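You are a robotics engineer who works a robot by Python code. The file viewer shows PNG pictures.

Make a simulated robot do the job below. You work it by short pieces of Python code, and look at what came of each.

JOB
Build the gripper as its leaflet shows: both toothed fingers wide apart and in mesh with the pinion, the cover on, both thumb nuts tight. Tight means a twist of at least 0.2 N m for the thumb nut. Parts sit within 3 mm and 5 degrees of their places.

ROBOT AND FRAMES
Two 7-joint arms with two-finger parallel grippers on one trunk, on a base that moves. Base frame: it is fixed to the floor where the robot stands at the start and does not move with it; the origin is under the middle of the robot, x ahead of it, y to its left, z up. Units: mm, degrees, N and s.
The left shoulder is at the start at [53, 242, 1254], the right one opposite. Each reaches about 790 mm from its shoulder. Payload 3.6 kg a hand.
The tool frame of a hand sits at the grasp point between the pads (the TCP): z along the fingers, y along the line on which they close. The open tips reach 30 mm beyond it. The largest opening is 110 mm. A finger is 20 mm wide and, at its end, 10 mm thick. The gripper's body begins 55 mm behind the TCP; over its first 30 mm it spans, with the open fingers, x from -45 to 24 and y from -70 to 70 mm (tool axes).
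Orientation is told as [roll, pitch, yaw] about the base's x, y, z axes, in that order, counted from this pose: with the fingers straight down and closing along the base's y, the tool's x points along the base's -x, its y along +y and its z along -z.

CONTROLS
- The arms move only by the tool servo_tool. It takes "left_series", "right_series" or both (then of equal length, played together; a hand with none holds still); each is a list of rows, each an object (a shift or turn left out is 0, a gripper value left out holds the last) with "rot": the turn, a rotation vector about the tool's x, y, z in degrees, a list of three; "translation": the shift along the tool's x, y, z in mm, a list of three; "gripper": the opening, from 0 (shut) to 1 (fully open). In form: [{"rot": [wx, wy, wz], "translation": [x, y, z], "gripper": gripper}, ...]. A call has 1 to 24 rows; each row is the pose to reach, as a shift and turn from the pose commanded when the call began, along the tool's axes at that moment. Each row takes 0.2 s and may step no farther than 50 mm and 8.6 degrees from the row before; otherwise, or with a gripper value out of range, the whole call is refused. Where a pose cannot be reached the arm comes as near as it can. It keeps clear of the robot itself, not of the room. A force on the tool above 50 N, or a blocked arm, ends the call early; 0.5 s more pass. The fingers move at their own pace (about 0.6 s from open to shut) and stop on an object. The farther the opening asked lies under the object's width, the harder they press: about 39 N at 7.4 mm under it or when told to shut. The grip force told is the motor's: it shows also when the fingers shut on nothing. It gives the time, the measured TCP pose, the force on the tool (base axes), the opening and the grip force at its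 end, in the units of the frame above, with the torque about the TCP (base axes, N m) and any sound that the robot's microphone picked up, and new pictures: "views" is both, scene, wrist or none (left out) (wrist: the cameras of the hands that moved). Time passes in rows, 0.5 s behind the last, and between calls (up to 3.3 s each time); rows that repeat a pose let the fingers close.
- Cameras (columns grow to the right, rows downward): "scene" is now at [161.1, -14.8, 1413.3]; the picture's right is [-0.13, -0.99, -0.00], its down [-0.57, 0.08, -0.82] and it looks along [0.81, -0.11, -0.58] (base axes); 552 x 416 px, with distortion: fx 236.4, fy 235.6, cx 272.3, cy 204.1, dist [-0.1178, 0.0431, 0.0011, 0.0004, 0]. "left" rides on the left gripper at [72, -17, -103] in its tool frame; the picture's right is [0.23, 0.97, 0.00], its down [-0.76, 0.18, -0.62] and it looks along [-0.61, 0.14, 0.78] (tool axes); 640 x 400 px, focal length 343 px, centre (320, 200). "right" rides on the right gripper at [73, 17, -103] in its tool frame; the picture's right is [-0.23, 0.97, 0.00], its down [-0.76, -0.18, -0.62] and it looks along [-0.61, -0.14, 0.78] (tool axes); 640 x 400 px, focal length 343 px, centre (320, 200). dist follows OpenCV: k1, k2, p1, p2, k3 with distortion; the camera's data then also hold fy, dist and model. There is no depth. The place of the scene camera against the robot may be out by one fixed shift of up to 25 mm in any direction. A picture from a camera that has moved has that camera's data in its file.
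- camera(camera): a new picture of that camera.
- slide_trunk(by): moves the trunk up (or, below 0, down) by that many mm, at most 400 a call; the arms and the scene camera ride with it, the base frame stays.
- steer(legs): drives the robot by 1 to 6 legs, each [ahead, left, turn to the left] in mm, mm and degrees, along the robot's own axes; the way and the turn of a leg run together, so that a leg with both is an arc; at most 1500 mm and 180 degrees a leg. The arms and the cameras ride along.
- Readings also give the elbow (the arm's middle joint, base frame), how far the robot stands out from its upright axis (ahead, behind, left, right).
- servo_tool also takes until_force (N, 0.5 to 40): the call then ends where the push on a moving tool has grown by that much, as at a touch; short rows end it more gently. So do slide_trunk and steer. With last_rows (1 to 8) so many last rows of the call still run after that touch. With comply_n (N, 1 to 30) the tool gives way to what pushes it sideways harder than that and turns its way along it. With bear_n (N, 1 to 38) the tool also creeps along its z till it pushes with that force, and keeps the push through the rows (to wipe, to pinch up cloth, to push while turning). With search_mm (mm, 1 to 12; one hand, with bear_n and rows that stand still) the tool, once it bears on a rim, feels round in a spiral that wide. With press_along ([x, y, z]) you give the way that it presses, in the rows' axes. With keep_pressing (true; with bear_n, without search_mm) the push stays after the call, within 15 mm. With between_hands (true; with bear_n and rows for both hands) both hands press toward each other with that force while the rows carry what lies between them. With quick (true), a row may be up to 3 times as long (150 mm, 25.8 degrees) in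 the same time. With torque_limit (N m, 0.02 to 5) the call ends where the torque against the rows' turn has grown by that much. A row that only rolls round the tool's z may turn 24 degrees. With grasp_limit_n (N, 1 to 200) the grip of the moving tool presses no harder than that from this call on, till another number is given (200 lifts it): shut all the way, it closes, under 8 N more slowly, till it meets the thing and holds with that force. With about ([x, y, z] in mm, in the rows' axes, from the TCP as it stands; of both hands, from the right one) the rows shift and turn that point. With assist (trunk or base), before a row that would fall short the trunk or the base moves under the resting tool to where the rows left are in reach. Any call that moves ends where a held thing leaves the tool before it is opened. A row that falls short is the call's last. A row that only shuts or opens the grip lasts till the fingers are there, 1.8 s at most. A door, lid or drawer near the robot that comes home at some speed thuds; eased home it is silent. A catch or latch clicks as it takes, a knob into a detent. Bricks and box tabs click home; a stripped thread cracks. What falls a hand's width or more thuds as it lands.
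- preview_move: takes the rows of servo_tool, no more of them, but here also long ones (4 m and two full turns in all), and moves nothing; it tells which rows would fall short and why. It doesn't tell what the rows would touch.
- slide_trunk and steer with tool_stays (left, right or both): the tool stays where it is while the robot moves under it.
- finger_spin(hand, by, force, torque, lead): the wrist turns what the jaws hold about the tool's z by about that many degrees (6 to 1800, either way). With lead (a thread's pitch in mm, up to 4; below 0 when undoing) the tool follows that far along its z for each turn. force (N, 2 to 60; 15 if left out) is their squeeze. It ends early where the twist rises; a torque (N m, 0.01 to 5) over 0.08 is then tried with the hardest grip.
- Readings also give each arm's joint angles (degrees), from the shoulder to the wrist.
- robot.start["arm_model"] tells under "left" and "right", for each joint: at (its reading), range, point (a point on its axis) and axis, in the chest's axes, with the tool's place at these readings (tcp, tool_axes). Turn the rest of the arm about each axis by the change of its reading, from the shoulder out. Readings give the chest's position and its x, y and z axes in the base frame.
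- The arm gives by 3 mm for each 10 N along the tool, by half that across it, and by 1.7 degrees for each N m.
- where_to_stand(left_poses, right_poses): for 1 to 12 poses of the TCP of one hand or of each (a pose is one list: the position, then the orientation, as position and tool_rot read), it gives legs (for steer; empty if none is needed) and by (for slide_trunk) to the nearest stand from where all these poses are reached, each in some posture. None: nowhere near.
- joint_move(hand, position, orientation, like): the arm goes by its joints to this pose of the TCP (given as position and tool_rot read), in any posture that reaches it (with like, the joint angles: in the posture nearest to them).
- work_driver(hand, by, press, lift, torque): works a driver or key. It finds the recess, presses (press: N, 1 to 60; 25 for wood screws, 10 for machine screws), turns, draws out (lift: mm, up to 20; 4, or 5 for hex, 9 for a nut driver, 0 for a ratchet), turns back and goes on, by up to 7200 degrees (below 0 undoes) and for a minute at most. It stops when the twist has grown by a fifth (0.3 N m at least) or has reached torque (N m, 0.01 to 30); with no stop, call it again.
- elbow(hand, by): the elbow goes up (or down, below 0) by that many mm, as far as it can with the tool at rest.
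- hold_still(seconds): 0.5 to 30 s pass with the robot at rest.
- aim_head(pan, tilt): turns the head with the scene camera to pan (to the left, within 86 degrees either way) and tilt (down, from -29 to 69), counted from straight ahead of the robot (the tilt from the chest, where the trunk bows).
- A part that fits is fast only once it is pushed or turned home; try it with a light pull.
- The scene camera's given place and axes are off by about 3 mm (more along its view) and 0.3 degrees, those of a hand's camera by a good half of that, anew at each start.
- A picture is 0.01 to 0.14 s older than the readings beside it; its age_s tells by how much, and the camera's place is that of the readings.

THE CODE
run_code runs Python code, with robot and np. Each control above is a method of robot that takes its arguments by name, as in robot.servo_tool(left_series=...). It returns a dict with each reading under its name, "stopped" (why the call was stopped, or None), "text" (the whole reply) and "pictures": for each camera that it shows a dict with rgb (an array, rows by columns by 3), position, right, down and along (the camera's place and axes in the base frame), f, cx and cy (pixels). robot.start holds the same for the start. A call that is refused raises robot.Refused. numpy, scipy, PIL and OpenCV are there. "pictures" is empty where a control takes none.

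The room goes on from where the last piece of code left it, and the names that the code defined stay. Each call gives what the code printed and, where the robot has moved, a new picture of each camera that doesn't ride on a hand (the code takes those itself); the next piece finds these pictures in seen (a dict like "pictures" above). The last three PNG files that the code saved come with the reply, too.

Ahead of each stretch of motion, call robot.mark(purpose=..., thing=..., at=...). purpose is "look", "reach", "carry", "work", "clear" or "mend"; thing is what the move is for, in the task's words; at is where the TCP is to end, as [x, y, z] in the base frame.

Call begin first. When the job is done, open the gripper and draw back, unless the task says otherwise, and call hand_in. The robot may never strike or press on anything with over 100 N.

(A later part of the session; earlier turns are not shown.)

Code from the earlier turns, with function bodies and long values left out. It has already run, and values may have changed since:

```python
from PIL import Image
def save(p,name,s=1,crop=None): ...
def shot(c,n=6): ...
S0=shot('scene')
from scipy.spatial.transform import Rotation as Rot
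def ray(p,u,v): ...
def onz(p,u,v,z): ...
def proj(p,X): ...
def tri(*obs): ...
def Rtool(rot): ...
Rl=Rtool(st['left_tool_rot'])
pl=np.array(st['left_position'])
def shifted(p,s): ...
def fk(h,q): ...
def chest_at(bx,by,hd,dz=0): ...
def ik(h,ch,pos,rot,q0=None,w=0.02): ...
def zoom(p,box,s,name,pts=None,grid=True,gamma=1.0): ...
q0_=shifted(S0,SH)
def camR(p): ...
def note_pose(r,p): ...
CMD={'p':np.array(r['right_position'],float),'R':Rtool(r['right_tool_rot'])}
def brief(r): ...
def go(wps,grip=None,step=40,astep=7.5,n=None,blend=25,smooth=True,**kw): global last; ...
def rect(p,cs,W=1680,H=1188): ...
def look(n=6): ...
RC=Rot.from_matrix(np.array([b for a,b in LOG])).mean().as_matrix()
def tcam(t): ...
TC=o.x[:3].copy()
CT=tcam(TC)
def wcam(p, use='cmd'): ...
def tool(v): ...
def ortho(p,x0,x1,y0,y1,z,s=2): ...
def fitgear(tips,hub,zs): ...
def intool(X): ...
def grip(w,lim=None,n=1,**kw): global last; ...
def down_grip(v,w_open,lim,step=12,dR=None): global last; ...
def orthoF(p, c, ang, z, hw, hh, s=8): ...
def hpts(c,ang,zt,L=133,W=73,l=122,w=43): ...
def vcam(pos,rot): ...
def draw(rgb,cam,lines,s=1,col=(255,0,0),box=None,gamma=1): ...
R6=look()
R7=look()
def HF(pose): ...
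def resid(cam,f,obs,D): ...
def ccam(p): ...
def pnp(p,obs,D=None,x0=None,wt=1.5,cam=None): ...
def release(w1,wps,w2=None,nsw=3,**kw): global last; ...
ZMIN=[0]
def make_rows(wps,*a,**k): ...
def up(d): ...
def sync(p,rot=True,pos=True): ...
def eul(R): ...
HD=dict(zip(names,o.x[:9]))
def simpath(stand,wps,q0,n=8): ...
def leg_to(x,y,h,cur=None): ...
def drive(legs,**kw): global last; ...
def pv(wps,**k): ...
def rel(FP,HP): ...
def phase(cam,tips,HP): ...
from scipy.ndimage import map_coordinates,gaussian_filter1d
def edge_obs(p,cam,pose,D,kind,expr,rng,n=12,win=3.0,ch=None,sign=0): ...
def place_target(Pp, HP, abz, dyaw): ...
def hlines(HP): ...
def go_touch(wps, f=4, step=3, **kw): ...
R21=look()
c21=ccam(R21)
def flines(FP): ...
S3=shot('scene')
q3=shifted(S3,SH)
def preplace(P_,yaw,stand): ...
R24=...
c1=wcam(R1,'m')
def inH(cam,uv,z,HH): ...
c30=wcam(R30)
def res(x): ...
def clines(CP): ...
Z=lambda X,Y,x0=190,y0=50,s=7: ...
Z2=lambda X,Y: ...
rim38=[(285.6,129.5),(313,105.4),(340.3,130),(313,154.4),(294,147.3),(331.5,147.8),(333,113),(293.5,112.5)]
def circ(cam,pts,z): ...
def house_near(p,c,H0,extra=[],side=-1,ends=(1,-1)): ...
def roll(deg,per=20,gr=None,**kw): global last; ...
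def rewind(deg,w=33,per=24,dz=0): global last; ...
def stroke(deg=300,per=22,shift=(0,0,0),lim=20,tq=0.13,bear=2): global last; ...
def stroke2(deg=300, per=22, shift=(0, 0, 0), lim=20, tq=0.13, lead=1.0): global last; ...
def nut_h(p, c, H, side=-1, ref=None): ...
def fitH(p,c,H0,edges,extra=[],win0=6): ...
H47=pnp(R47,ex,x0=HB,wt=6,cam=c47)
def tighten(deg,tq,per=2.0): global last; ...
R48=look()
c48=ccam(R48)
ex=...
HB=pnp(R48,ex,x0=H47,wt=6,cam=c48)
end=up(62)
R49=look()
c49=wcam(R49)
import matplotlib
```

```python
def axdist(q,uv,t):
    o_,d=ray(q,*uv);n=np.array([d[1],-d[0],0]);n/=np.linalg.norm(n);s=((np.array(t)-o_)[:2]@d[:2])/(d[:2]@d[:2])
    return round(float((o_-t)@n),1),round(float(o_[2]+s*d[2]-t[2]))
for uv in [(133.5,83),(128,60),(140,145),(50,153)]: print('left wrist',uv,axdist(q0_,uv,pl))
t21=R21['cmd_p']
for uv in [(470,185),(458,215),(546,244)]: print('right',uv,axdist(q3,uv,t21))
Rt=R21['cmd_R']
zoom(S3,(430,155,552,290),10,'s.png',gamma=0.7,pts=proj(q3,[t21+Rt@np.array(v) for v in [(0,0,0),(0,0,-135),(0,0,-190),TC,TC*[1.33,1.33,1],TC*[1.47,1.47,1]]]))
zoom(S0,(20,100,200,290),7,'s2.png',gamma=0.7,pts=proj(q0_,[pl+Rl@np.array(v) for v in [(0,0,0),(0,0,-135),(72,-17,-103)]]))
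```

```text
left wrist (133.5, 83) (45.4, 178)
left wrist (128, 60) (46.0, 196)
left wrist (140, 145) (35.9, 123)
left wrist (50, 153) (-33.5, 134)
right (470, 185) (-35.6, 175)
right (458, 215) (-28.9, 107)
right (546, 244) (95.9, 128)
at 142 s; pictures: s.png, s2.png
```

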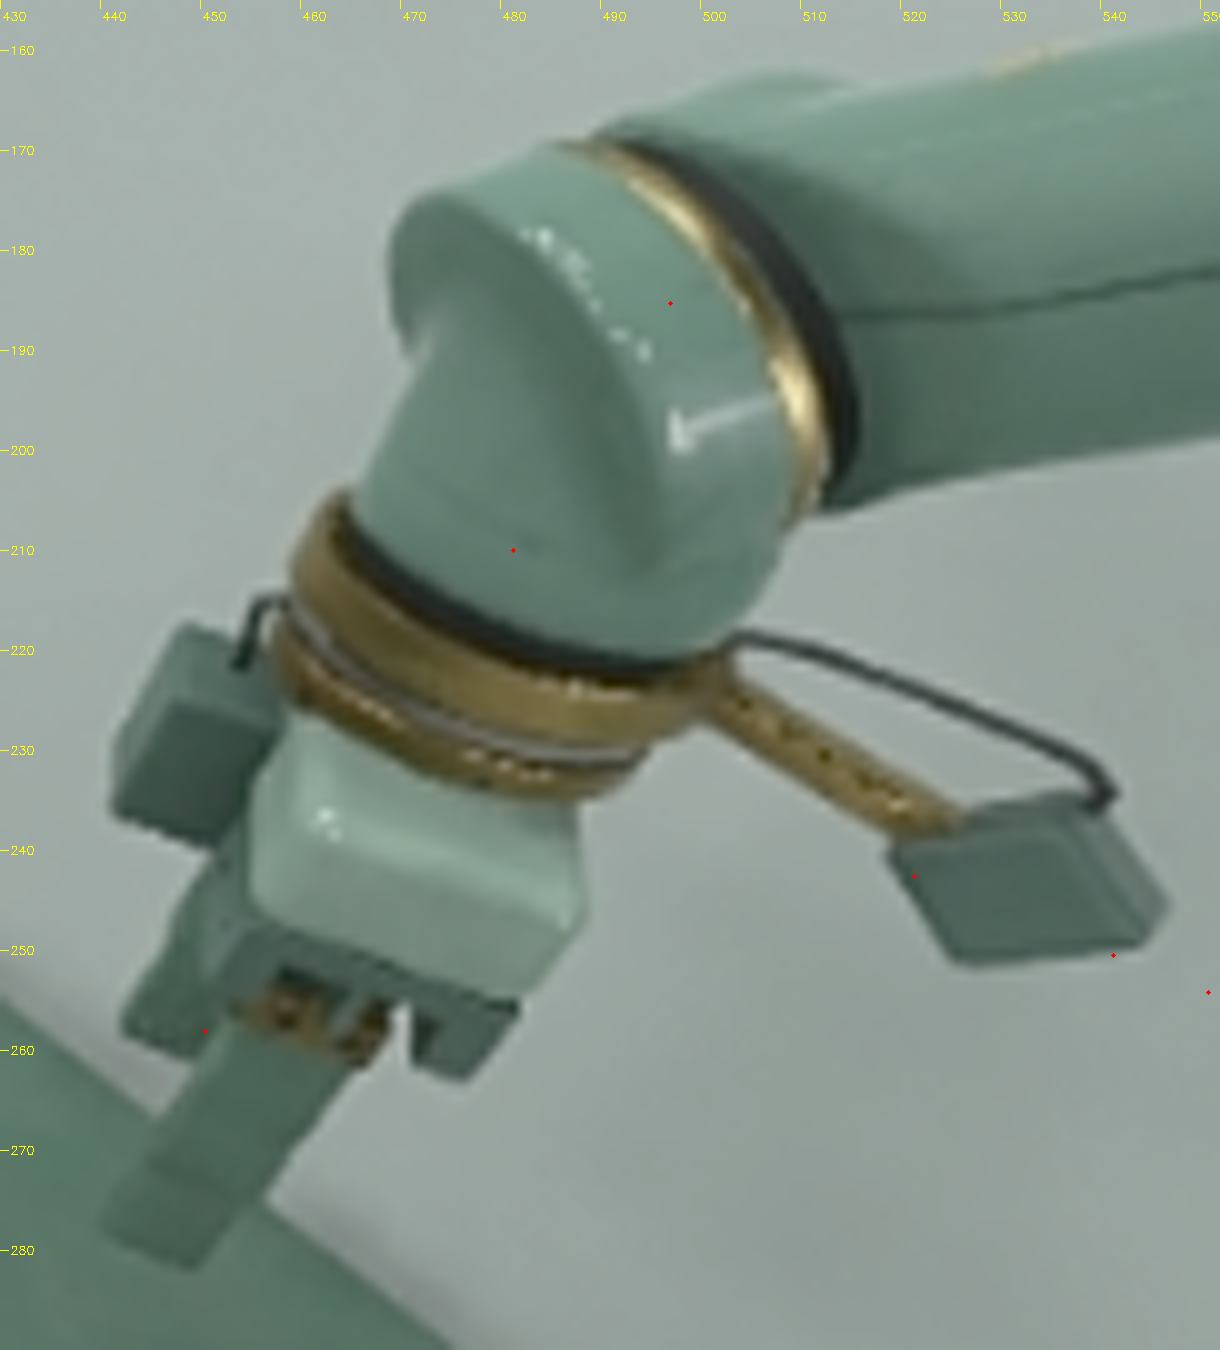

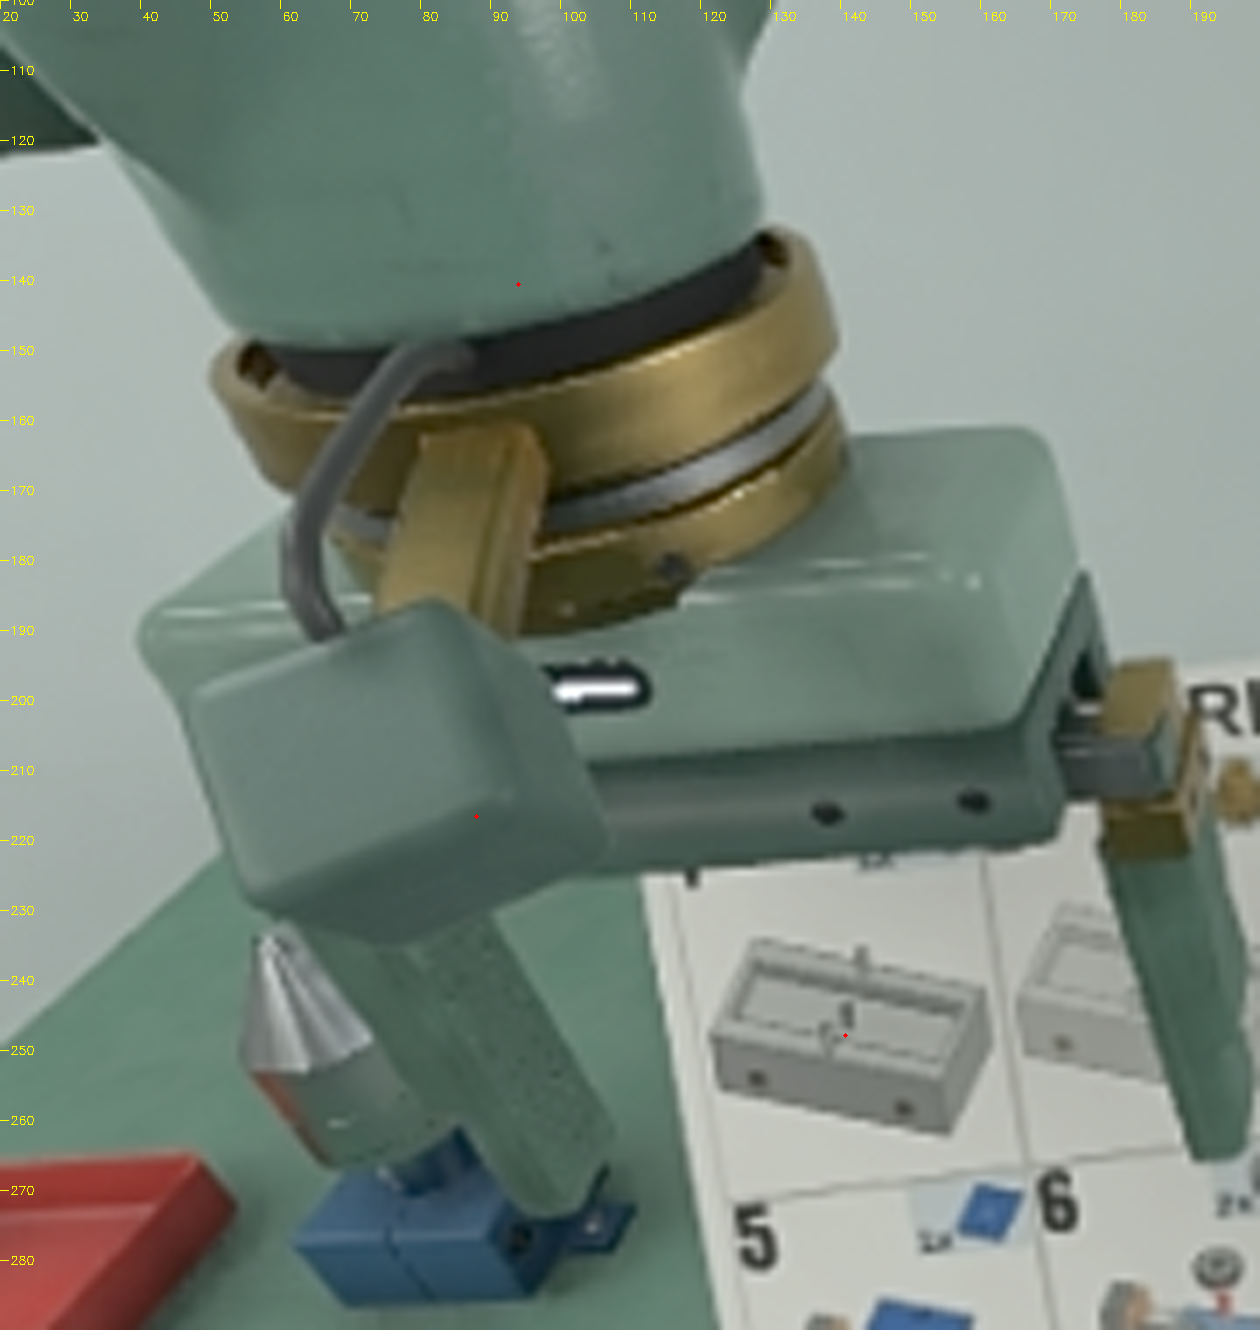

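```python
N2=np.array([1022,251,866.])
robot.mark(purpose='reach',thing='second thumb nut',at=[1022,251,888])
ST5=(303,235,60)
drive([leg_to(*ST5)])
R50=look();sync(R50);c50=ccam(R50);zoom(R50,(160,60,480,260),5,'r.png',gamma=0.7,pts=proj(c50,N2))
ZMIN[0]=880
y0=eul(CMD['R'])[2];p0=CMD['p'].copy();p1=np.array([992,253,950.])
wps=[(p0+(p1-p0)*0.3,[0,0,(y0+357)/2]),(p1,[0,0,357])]
pv(wps+[([1022,251,910],[0,0,357]),([1022,251,888],[0,0,357])],astep=17)
```

```text
t 145.8 stopped None | pos [916.5, 256.2, 1004.5] rot [-0.1, 0.0, 120.2] F [0.0, -0.7, 0.2] T [0.0, 0.01, 0.02] w 33.2 gf 0.1 
  q [6.8, 107.9, -29.1, 109.1, -99.1, 69.1, 112.3] elbow [810.8, 32.0, 1337.4] chest [318.3, 261.9, 1257.0]
   {'stops so far': '1, the hardest at 58 N'}
[300.9, 231.2, 60.0] left [389.8, 635.9, 1204.6] [109.9, 689.5, 1371.6]
cam in cmd frame [  74.01   16.4  -100.63] in read frame [  74.01   16.4  -100.63]
sync [ 916.92  256.1  1003.46] [ -0.07  -0.12 120.15] cam-derived [ -0.05  -0.25 120.11]
18 right hand would fall short: row 12, 13, 14, 15 (row 12: joint 2, 7 at its end (1 is at the shoulder); short by 2.0 mm and 52.0 degrees; another posture of the arm reaches the last pose; with assist the robot looks for a place from which the rows are in reach)
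at 146 s; pictures: scene, r.png
```

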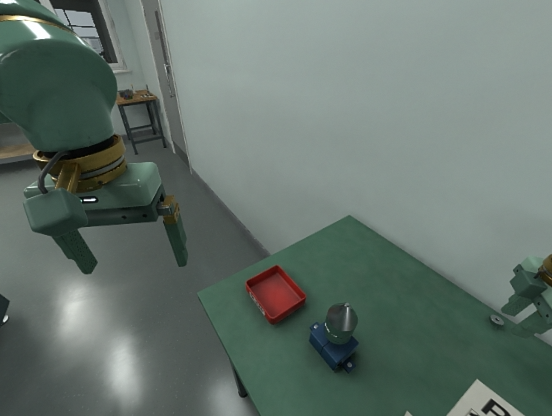

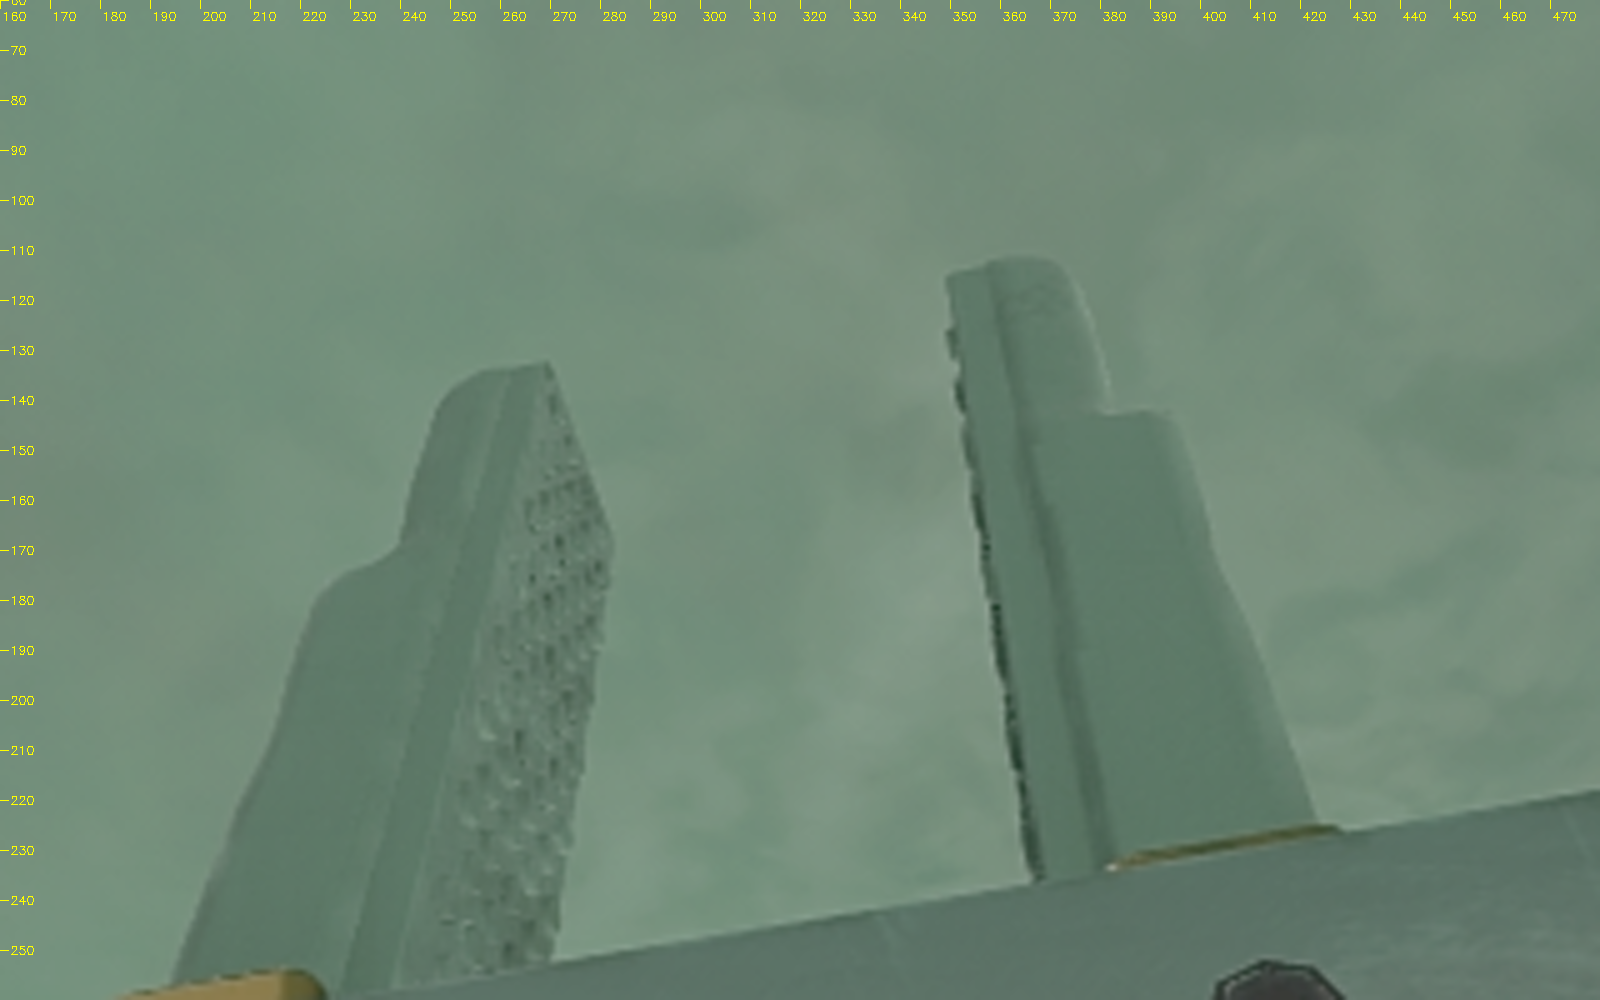

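```python
_mk2=make_rows
def make_rows(wps,*a,**k):
    rows,p,R=_mk2(wps,*a,**k);prev=np.zeros(3)
    for r_ in rows:
        v=np.array(r_['rot']);n=np.linalg.norm(v)
        if n>1e-6:
            alt=v/n*(n-360)
            if np.linalg.norm(alt-prev)<np.linalg.norm(v-prev): v=alt
        r_['rot']=v.tolist();prev=v
    return rows,p,R
ok=pv(wps+[([1022,251,910],[0,0,357]),([1022,251,888],[0,0,357])],astep=17)
simpath((300.9,231.2,60,0),[(list(wps[0][0]),238),(list(p1),357),([1022,251,888],357)],last['right_joint angles'])
```

```text
18 every row is in reach
stand (300.9, 231.2, 60, 0) start [ 914.9   252.37 1002.46] 120.11745690808574
   [np.float64(939.4448689658511), np.float64(255.17221989654598), np.float64(987.425478871857)] 238 [ -5. 107. -20. 102. -96.  67.  -9.] err 0.0 marg 40 [ 818.   40. 1329.]
   [np.float64(992.0), np.float64(253.0), np.float64(950.0)] 357 [ -34.  105.    3.   86.  -89.   64. -139.] err 0.0 marg 32 [ 834.   71. 1300.]
   [1022, 251, 888] 357 [ -63.  116.   10.   70.  -61.   49. -151.] err 0.1 marg 3 [ 848.  137. 1279.]
at 146 s; pictures: scene
```

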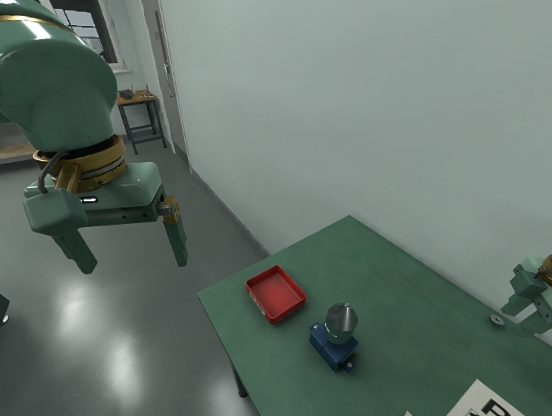

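```python
r=go(wps,grip=44,astep=17,quick=True)
R51=look();sync(R51,pos=False);c51=ccam(R51)
u,v=proj(c51,N2)[0].astype(int);box=(int(u-45),int(v-45),int(u+45),int(v+45));print(box);zoom(R51,box,12,'r2.png',gamma=0.7);save(R51,'r.png',2)
S4=shot('scene');zoom(S4,(440,190,552,350),8,'s.png',gamma=0.7)
```

```text
t 149.4 stopped None | pos [991.9, 252.5, 948.6] rot [-0.1, 0.0, -2.7] F [-0.6, -0.4, 0.5] T [-0.01, 0.01, 0.0] w 44.4 gf 0.1 
  q [-33.2, 103.9, 2.8, 86.1, -91.5, 64.8, -138.7] elbow [833.8, 69.4, 1297.8] chest [318.3, 261.1, 1257.1]
   {"right joints allow a turn about the tool's z of": [310.0, -30.0], 'stops so far': '1, the hardest at 58 N'}
cam in cmd frame [  71.52   15.68 -103.  ] in read frame [  71.36   16.37 -104.43]
sync [992. 253. 950.] [-0.06 -0.03 -2.66] cam-derived [-0.02 -0.06 -2.62]
(280, 97, 370, 187)
at 149 s; pictures: scene, r2.png, r.png, s.png
```

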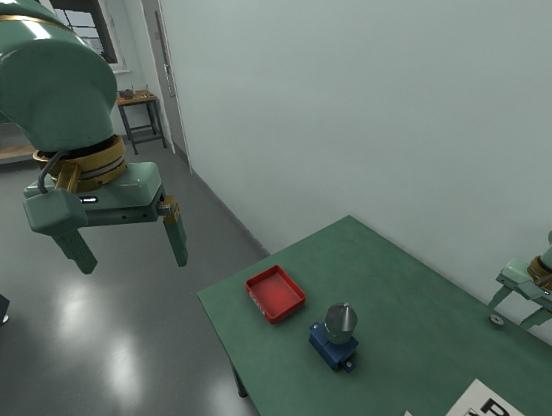

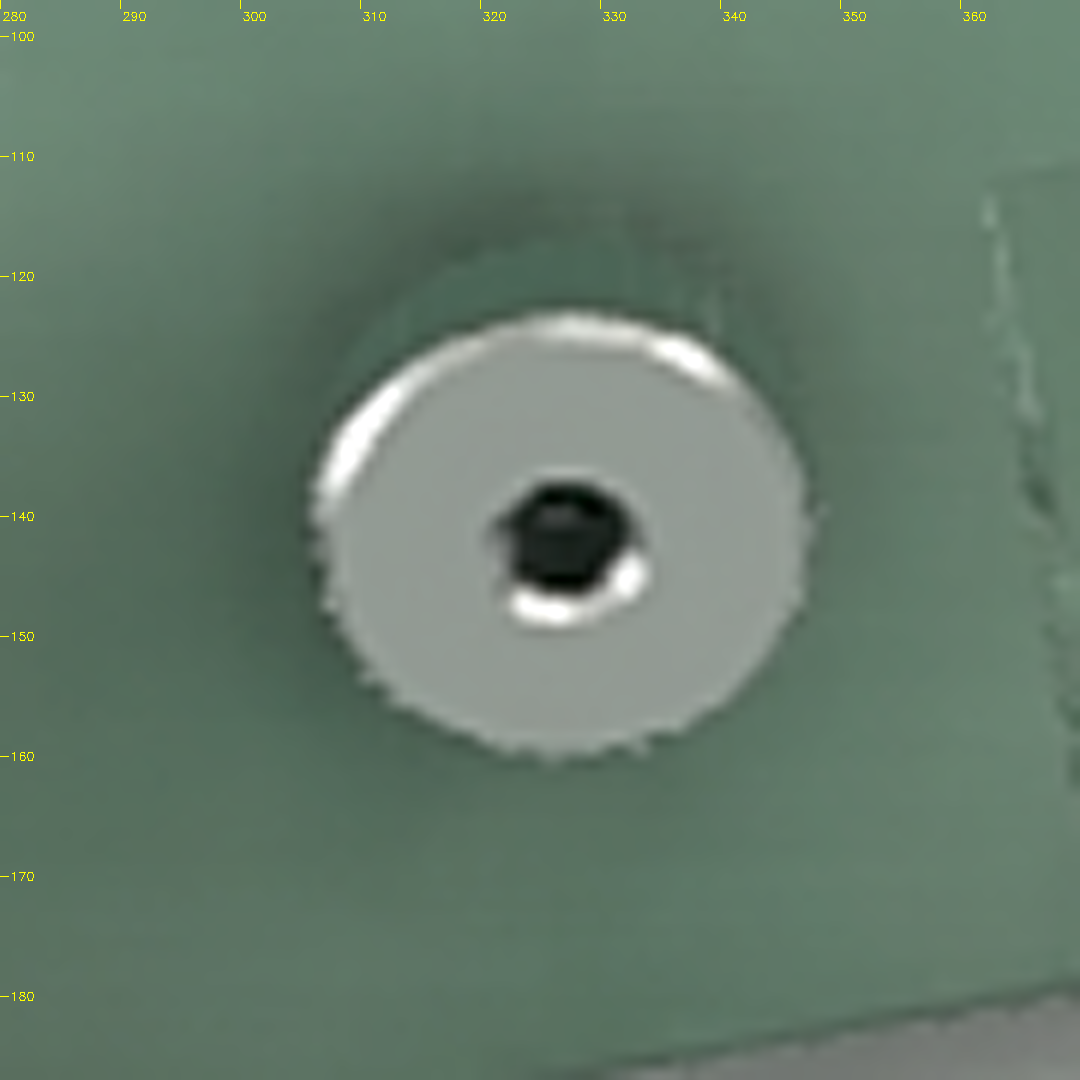

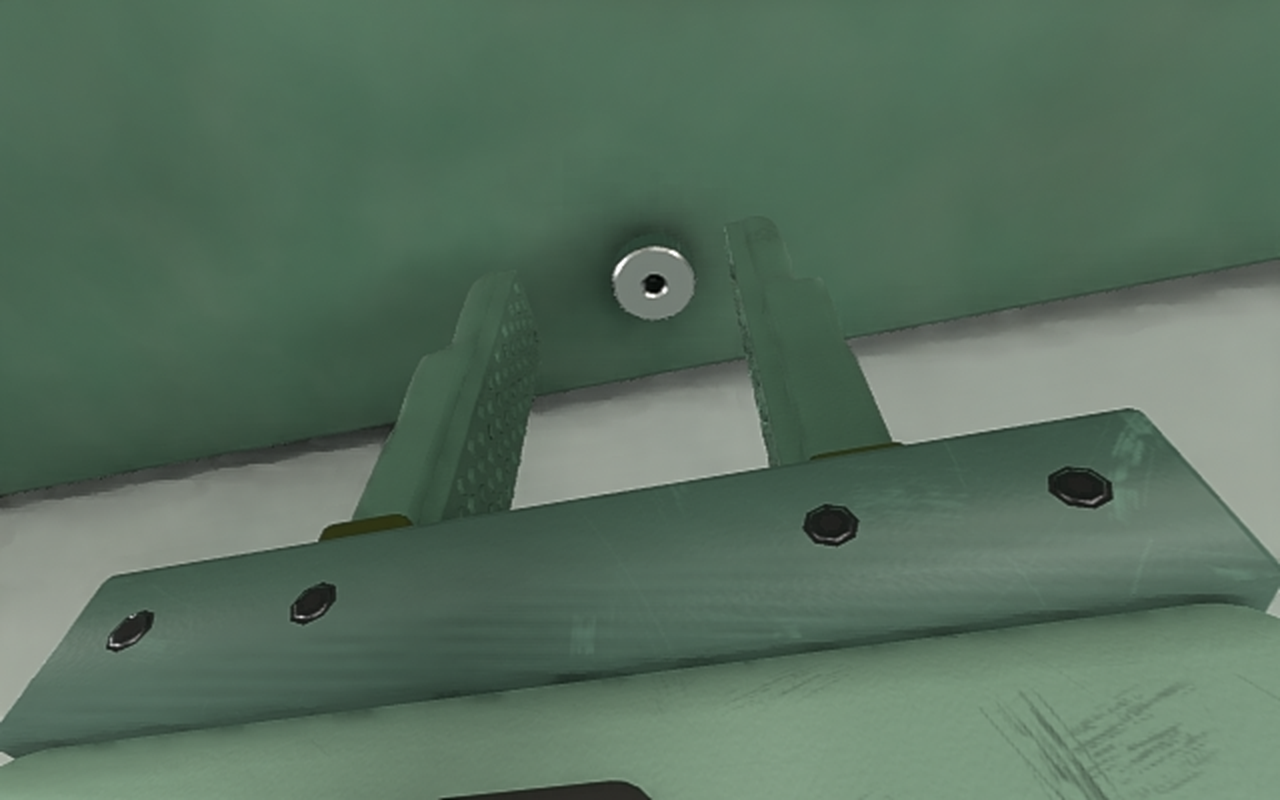

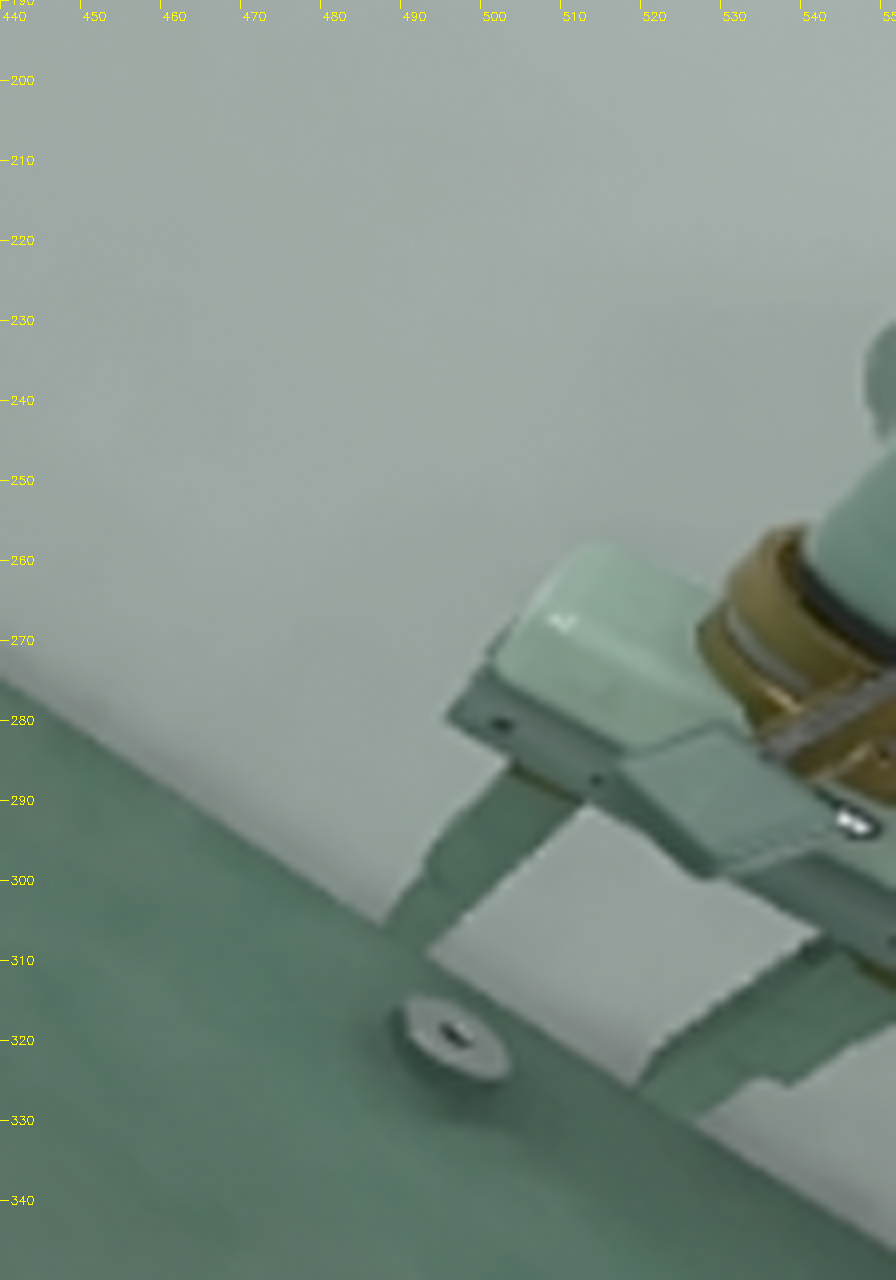

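```python
X=onz(c51,327.1,142.7,866.5);print(X,'edge',onz(c51,330,186,848.5))
r=go([([X[0],X[1],910],[0,0,357])],grip=40,step=5,until_force=5)
R52=look();c52=wcam(R52);print(eul(camR(R52)@RC.T));zoom(R52,(270,85,360,170),13,'r2.png',gamma=0.7,pts=rim38)
```

```text
[1022.28  251.72  866.5 ] edge [1067.66  242.09  848.5 ]
t 152.1 stopped None | pos [1022.2, 251.1, 910.0] rot [-0.1, 0.1, -3.2] F [-0.3, -0.7, 0.1] T [0.0, 0.0, 0.0] w 40.6 gf 0.1 
  q [-58.3, 109.0, 17.0, 72.9, -77.2, 57.1, -146.4] elbow [846.6, 105.4, 1278.4] chest [318.4, 261.3, 1257.1]
   {"right joints allow a turn about the tool's z of": [360.0, -20.0], 'stops so far': '1, the hardest at 58 N'}
cam in cmd frame [  72.63   16.2  -101.7 ] in read frame [  72.82   16.39 -101.6 ]
[-0.03 -0.07 -3.16]
at 152 s; pictures: scene, r2.png
```

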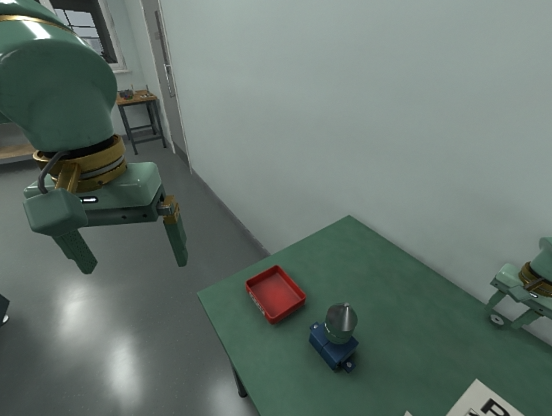

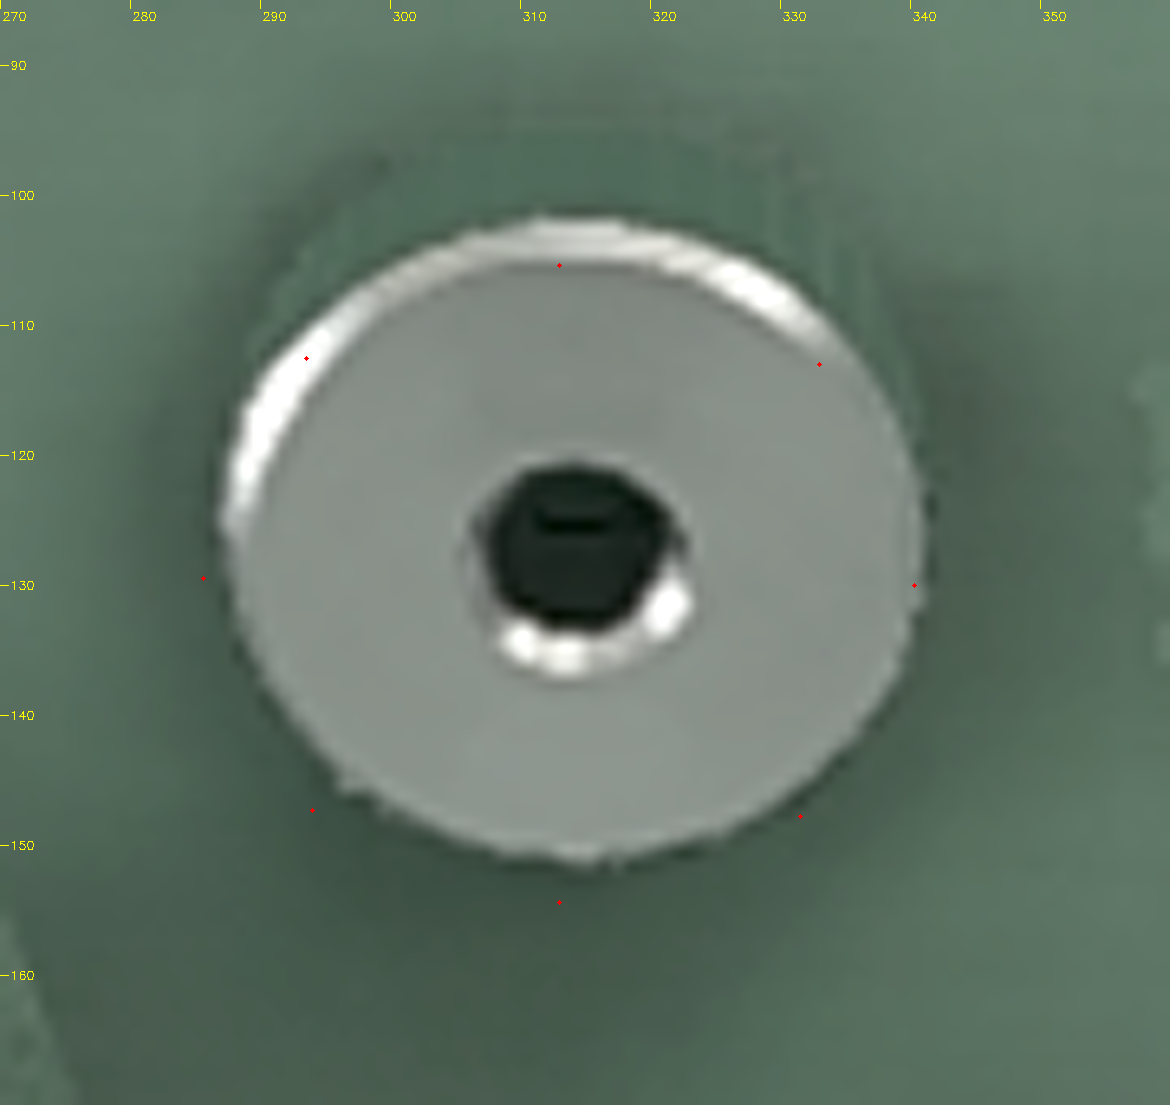

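```python
v=onz(CT,314.2,127.9,43.3);print(v)
down_grip([v[0],v[1]+0.2,21.5],38,30,step=10)
R53=look();zoom(R53,(270,105,360,190),10,'r2.png',gamma=0.7,pts=[(313.2,152.6)])
SF=HF(HB[:4])([0,HD['sy'],HD['hs']]);print(SF)
ST6=(294,-125,55)
if 23<last['right_grip_width']<26.5:
    robot.mark(purpose='carry',thing='second thumb nut',at=[float(SF[0]),float(SF[1]),945])
    ZMIN[0]=910
    wps=[(up(35)+[-8,0,0],CMD['R']),preplace([SF[0],SF[1],1004],365,ST6)];print(wps[1])
    if pv(wps,step=30): r=go(wps,step=30)
    R54=look(3);zoom(R54,(270,105,360,190),10,'r.png',gamma=0.7,pts=[(313.2,152.6)])
```

```text
[ 0.73  0.1  43.3 ]
t 154.1 stopped None | pos [1021.0, 252.0, 887.6] rot [-0.2, 0.3, -3.3] F [0.2, 0.2, 0.0] T [0.0, -0.03, 0.0] w 25.0 gf 27.0 
  q [-65.8, 110.7, 20.2, 70.3, -72.8, 53.5, -147.1] elbow [846.3, 121.6, 1267.4] chest [318.5, 261.4, 1257.1]
   {'left_mean force': [0.06, 0.02, 0.03], 'right_mean force': [0.3, -0.12, -0.21], "right joints allow a turn about the tool's z of": [360.0, -20.0], 'stops so far': '1, the hardest at 58 N'}
cam in cmd frame [  70.8    17.76 -101.  ] in read frame [  70.86   17.13 -101.59]
[ 950.94 -225.22  916.7 ]
(array([ 964.  ,  187.26, 1004.  ]), [0, 0, 369.9])
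7 every row is in reach
t 156.0 stopped None | pos [962.7, 186.6, 1003.2] rot [-0.1, 0.1, 9.3] F [0.6, 0.1, 0.0] T [-0.02, -0.04, -0.01] w 25.0 gf 26.7 
  q [5.5, 116.0, -41.7, 99.9, -79.1, 56.8, -154.6] elbow [794.2, 31.7, 1378.2] chest [318.5, 261.4, 1256.8]
   {"right joints allow a turn about the tool's z of": [360.0, -10.0], 'stops so far': '1, the hardest at 58 N'}
cam in cmd frame [  72.29   16.82 -101.5 ] in read frame [  71.25   16.32 -102.2 ]
at 156 s; pictures: scene, r2.png, r.png
```

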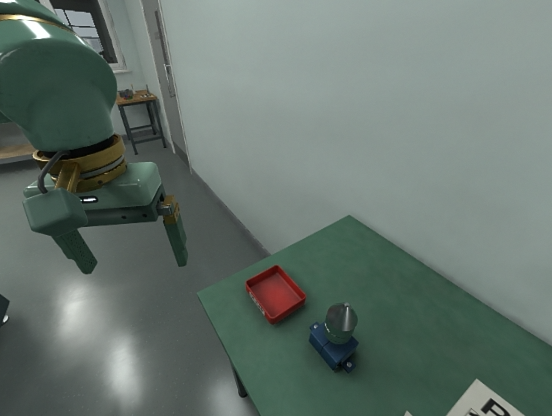

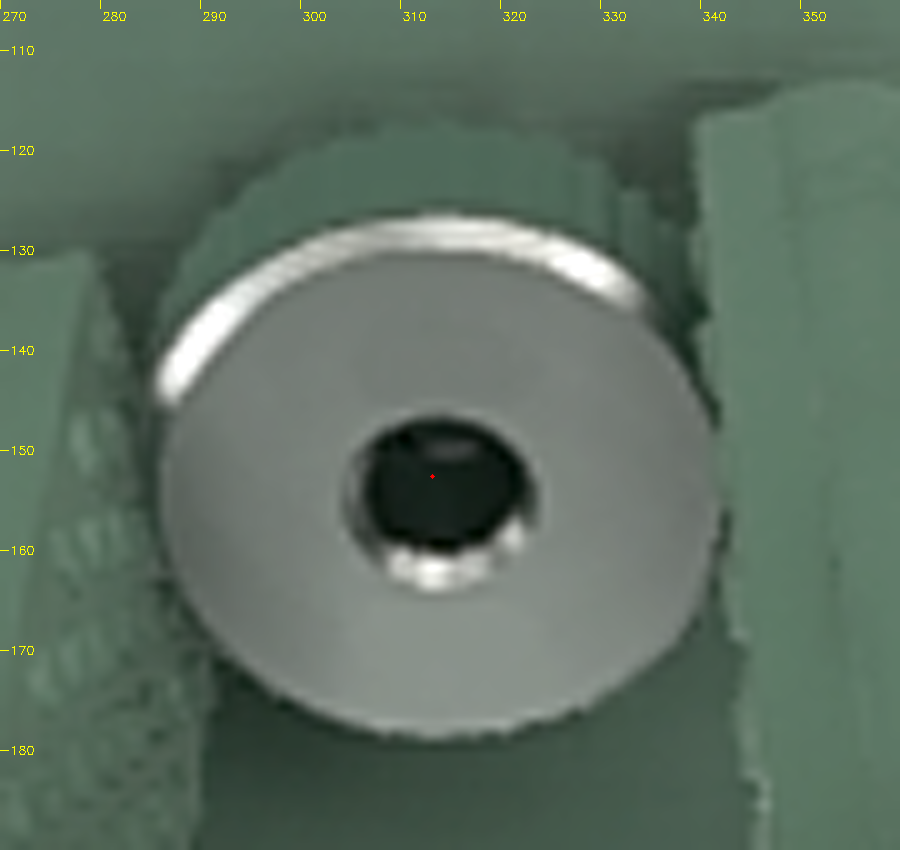

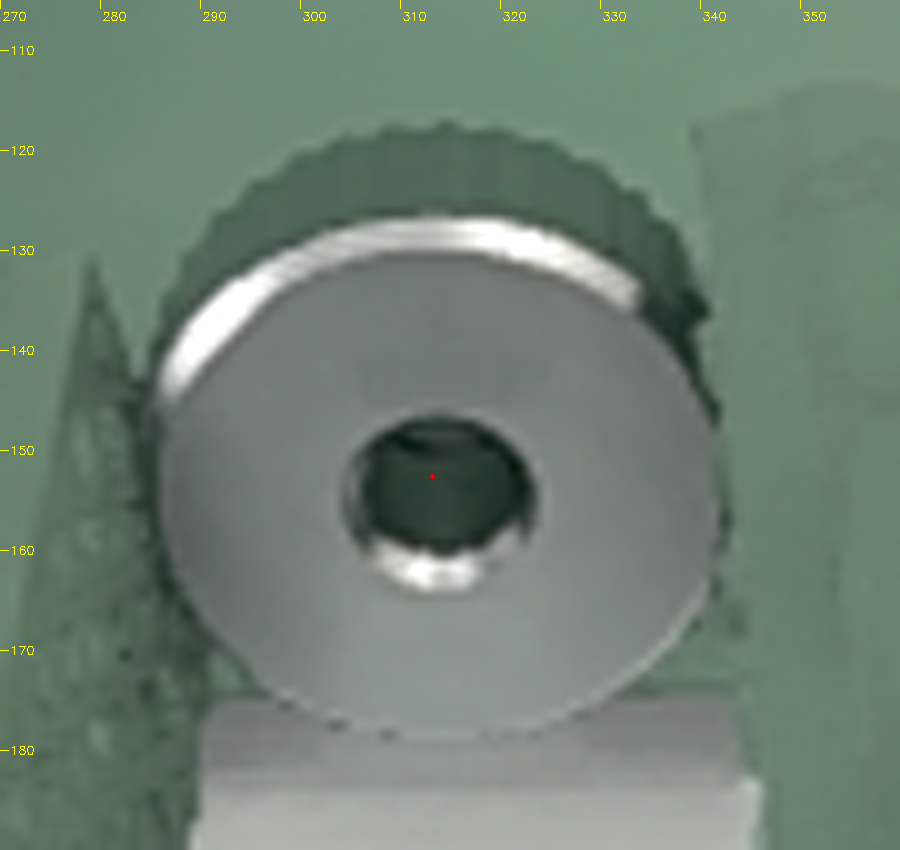

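```python
drive([leg_to(*ST6)])
R55=look();sync(R55);c55=ccam(R55)
Image.fromarray(draw(R55['rgb'],c55,hlines(HB),6,box=(160,0,460,190),gamma=0.7)).save('r2.png')
```

```text
t 159.0 stopped None | pos [952.7, -220.1, 1003.6] rot [-0.1, -0.1, 4.4] F [0.3, -0.6, -0.5] T [-0.02, 0.0, -0.01] w 25.0 gf 26.7 
  q [5.4, 116.0, -41.5, 99.9, -79.1, 56.9, -154.6] elbow [775.9, -363.7, 1371.6] chest [318.3, -90.7, 1256.5]
   {'stops so far': '1, the hardest at 58 N'}
[301.7, -121.5, 55.1] left [422.0, 274.9, 1204.4] [145.1, 352.0, 1371.5]
cam in cmd frame [  71.86   15.09 -102.95] in read frame [  71.86   15.09 -102.95]
sync [ 953.18 -221.06 1003.47] [-0.1  -0.01  4.38] cam-derived [-0.11  0.07  4.35]
at 159 s; pictures: scene, r2.png
```

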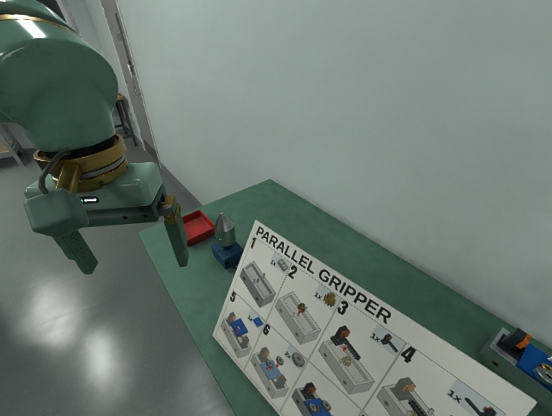

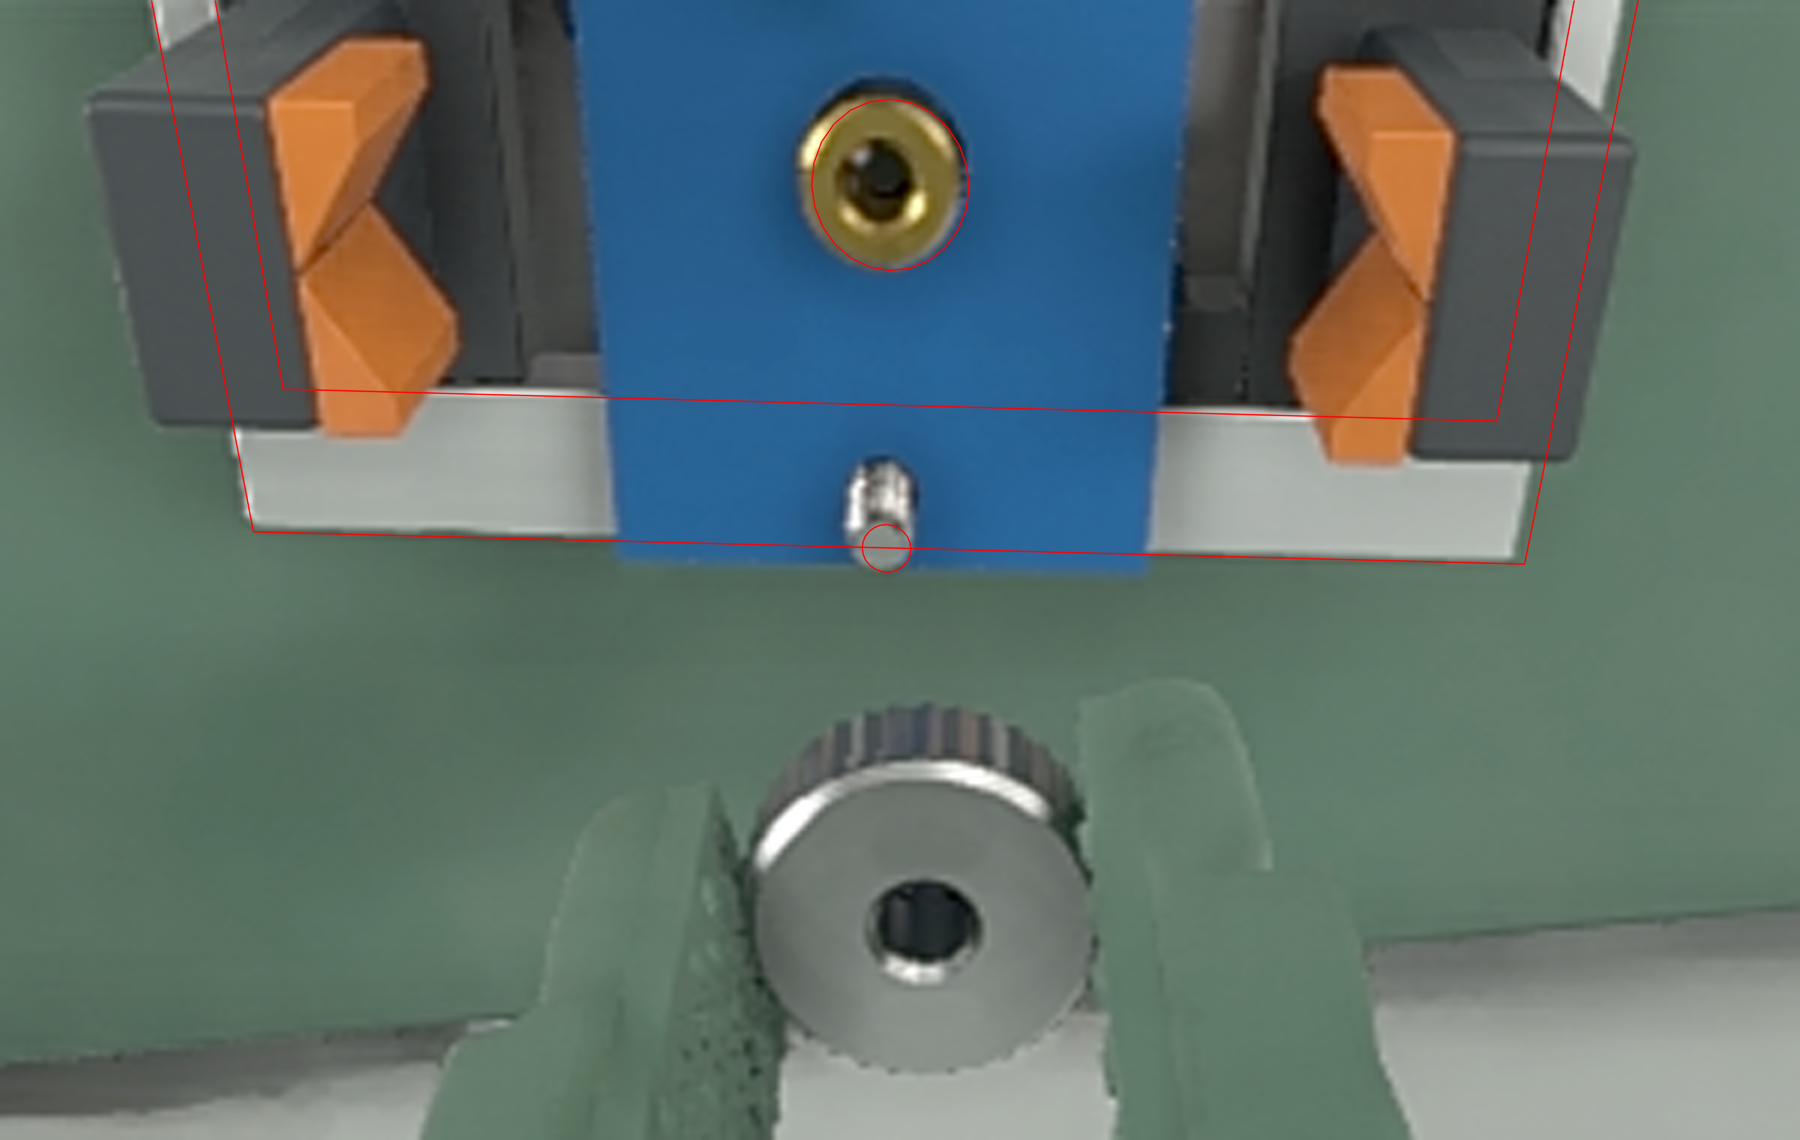

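```python
R56=look(8);c56=ccam(R56)
Image.fromarray(draw(R56['rgb'],c56,hlines(HB),2,gamma=0.7)).save('a.png')
Image.fromarray(draw(R56['rgb'],c56,hlines(HB),6,box=(160,0,440,180),gamma=0.7)).save('b.png')
zoom(R56,(160,0,440,180),6,'c.png',gamma=0.7)
```

```text
cam in cmd frame [  72.43   16.05 -102.98] in read frame [  71.86   15.09 -102.95]
at 159 s; pictures: a.png, b.png, c.png
```

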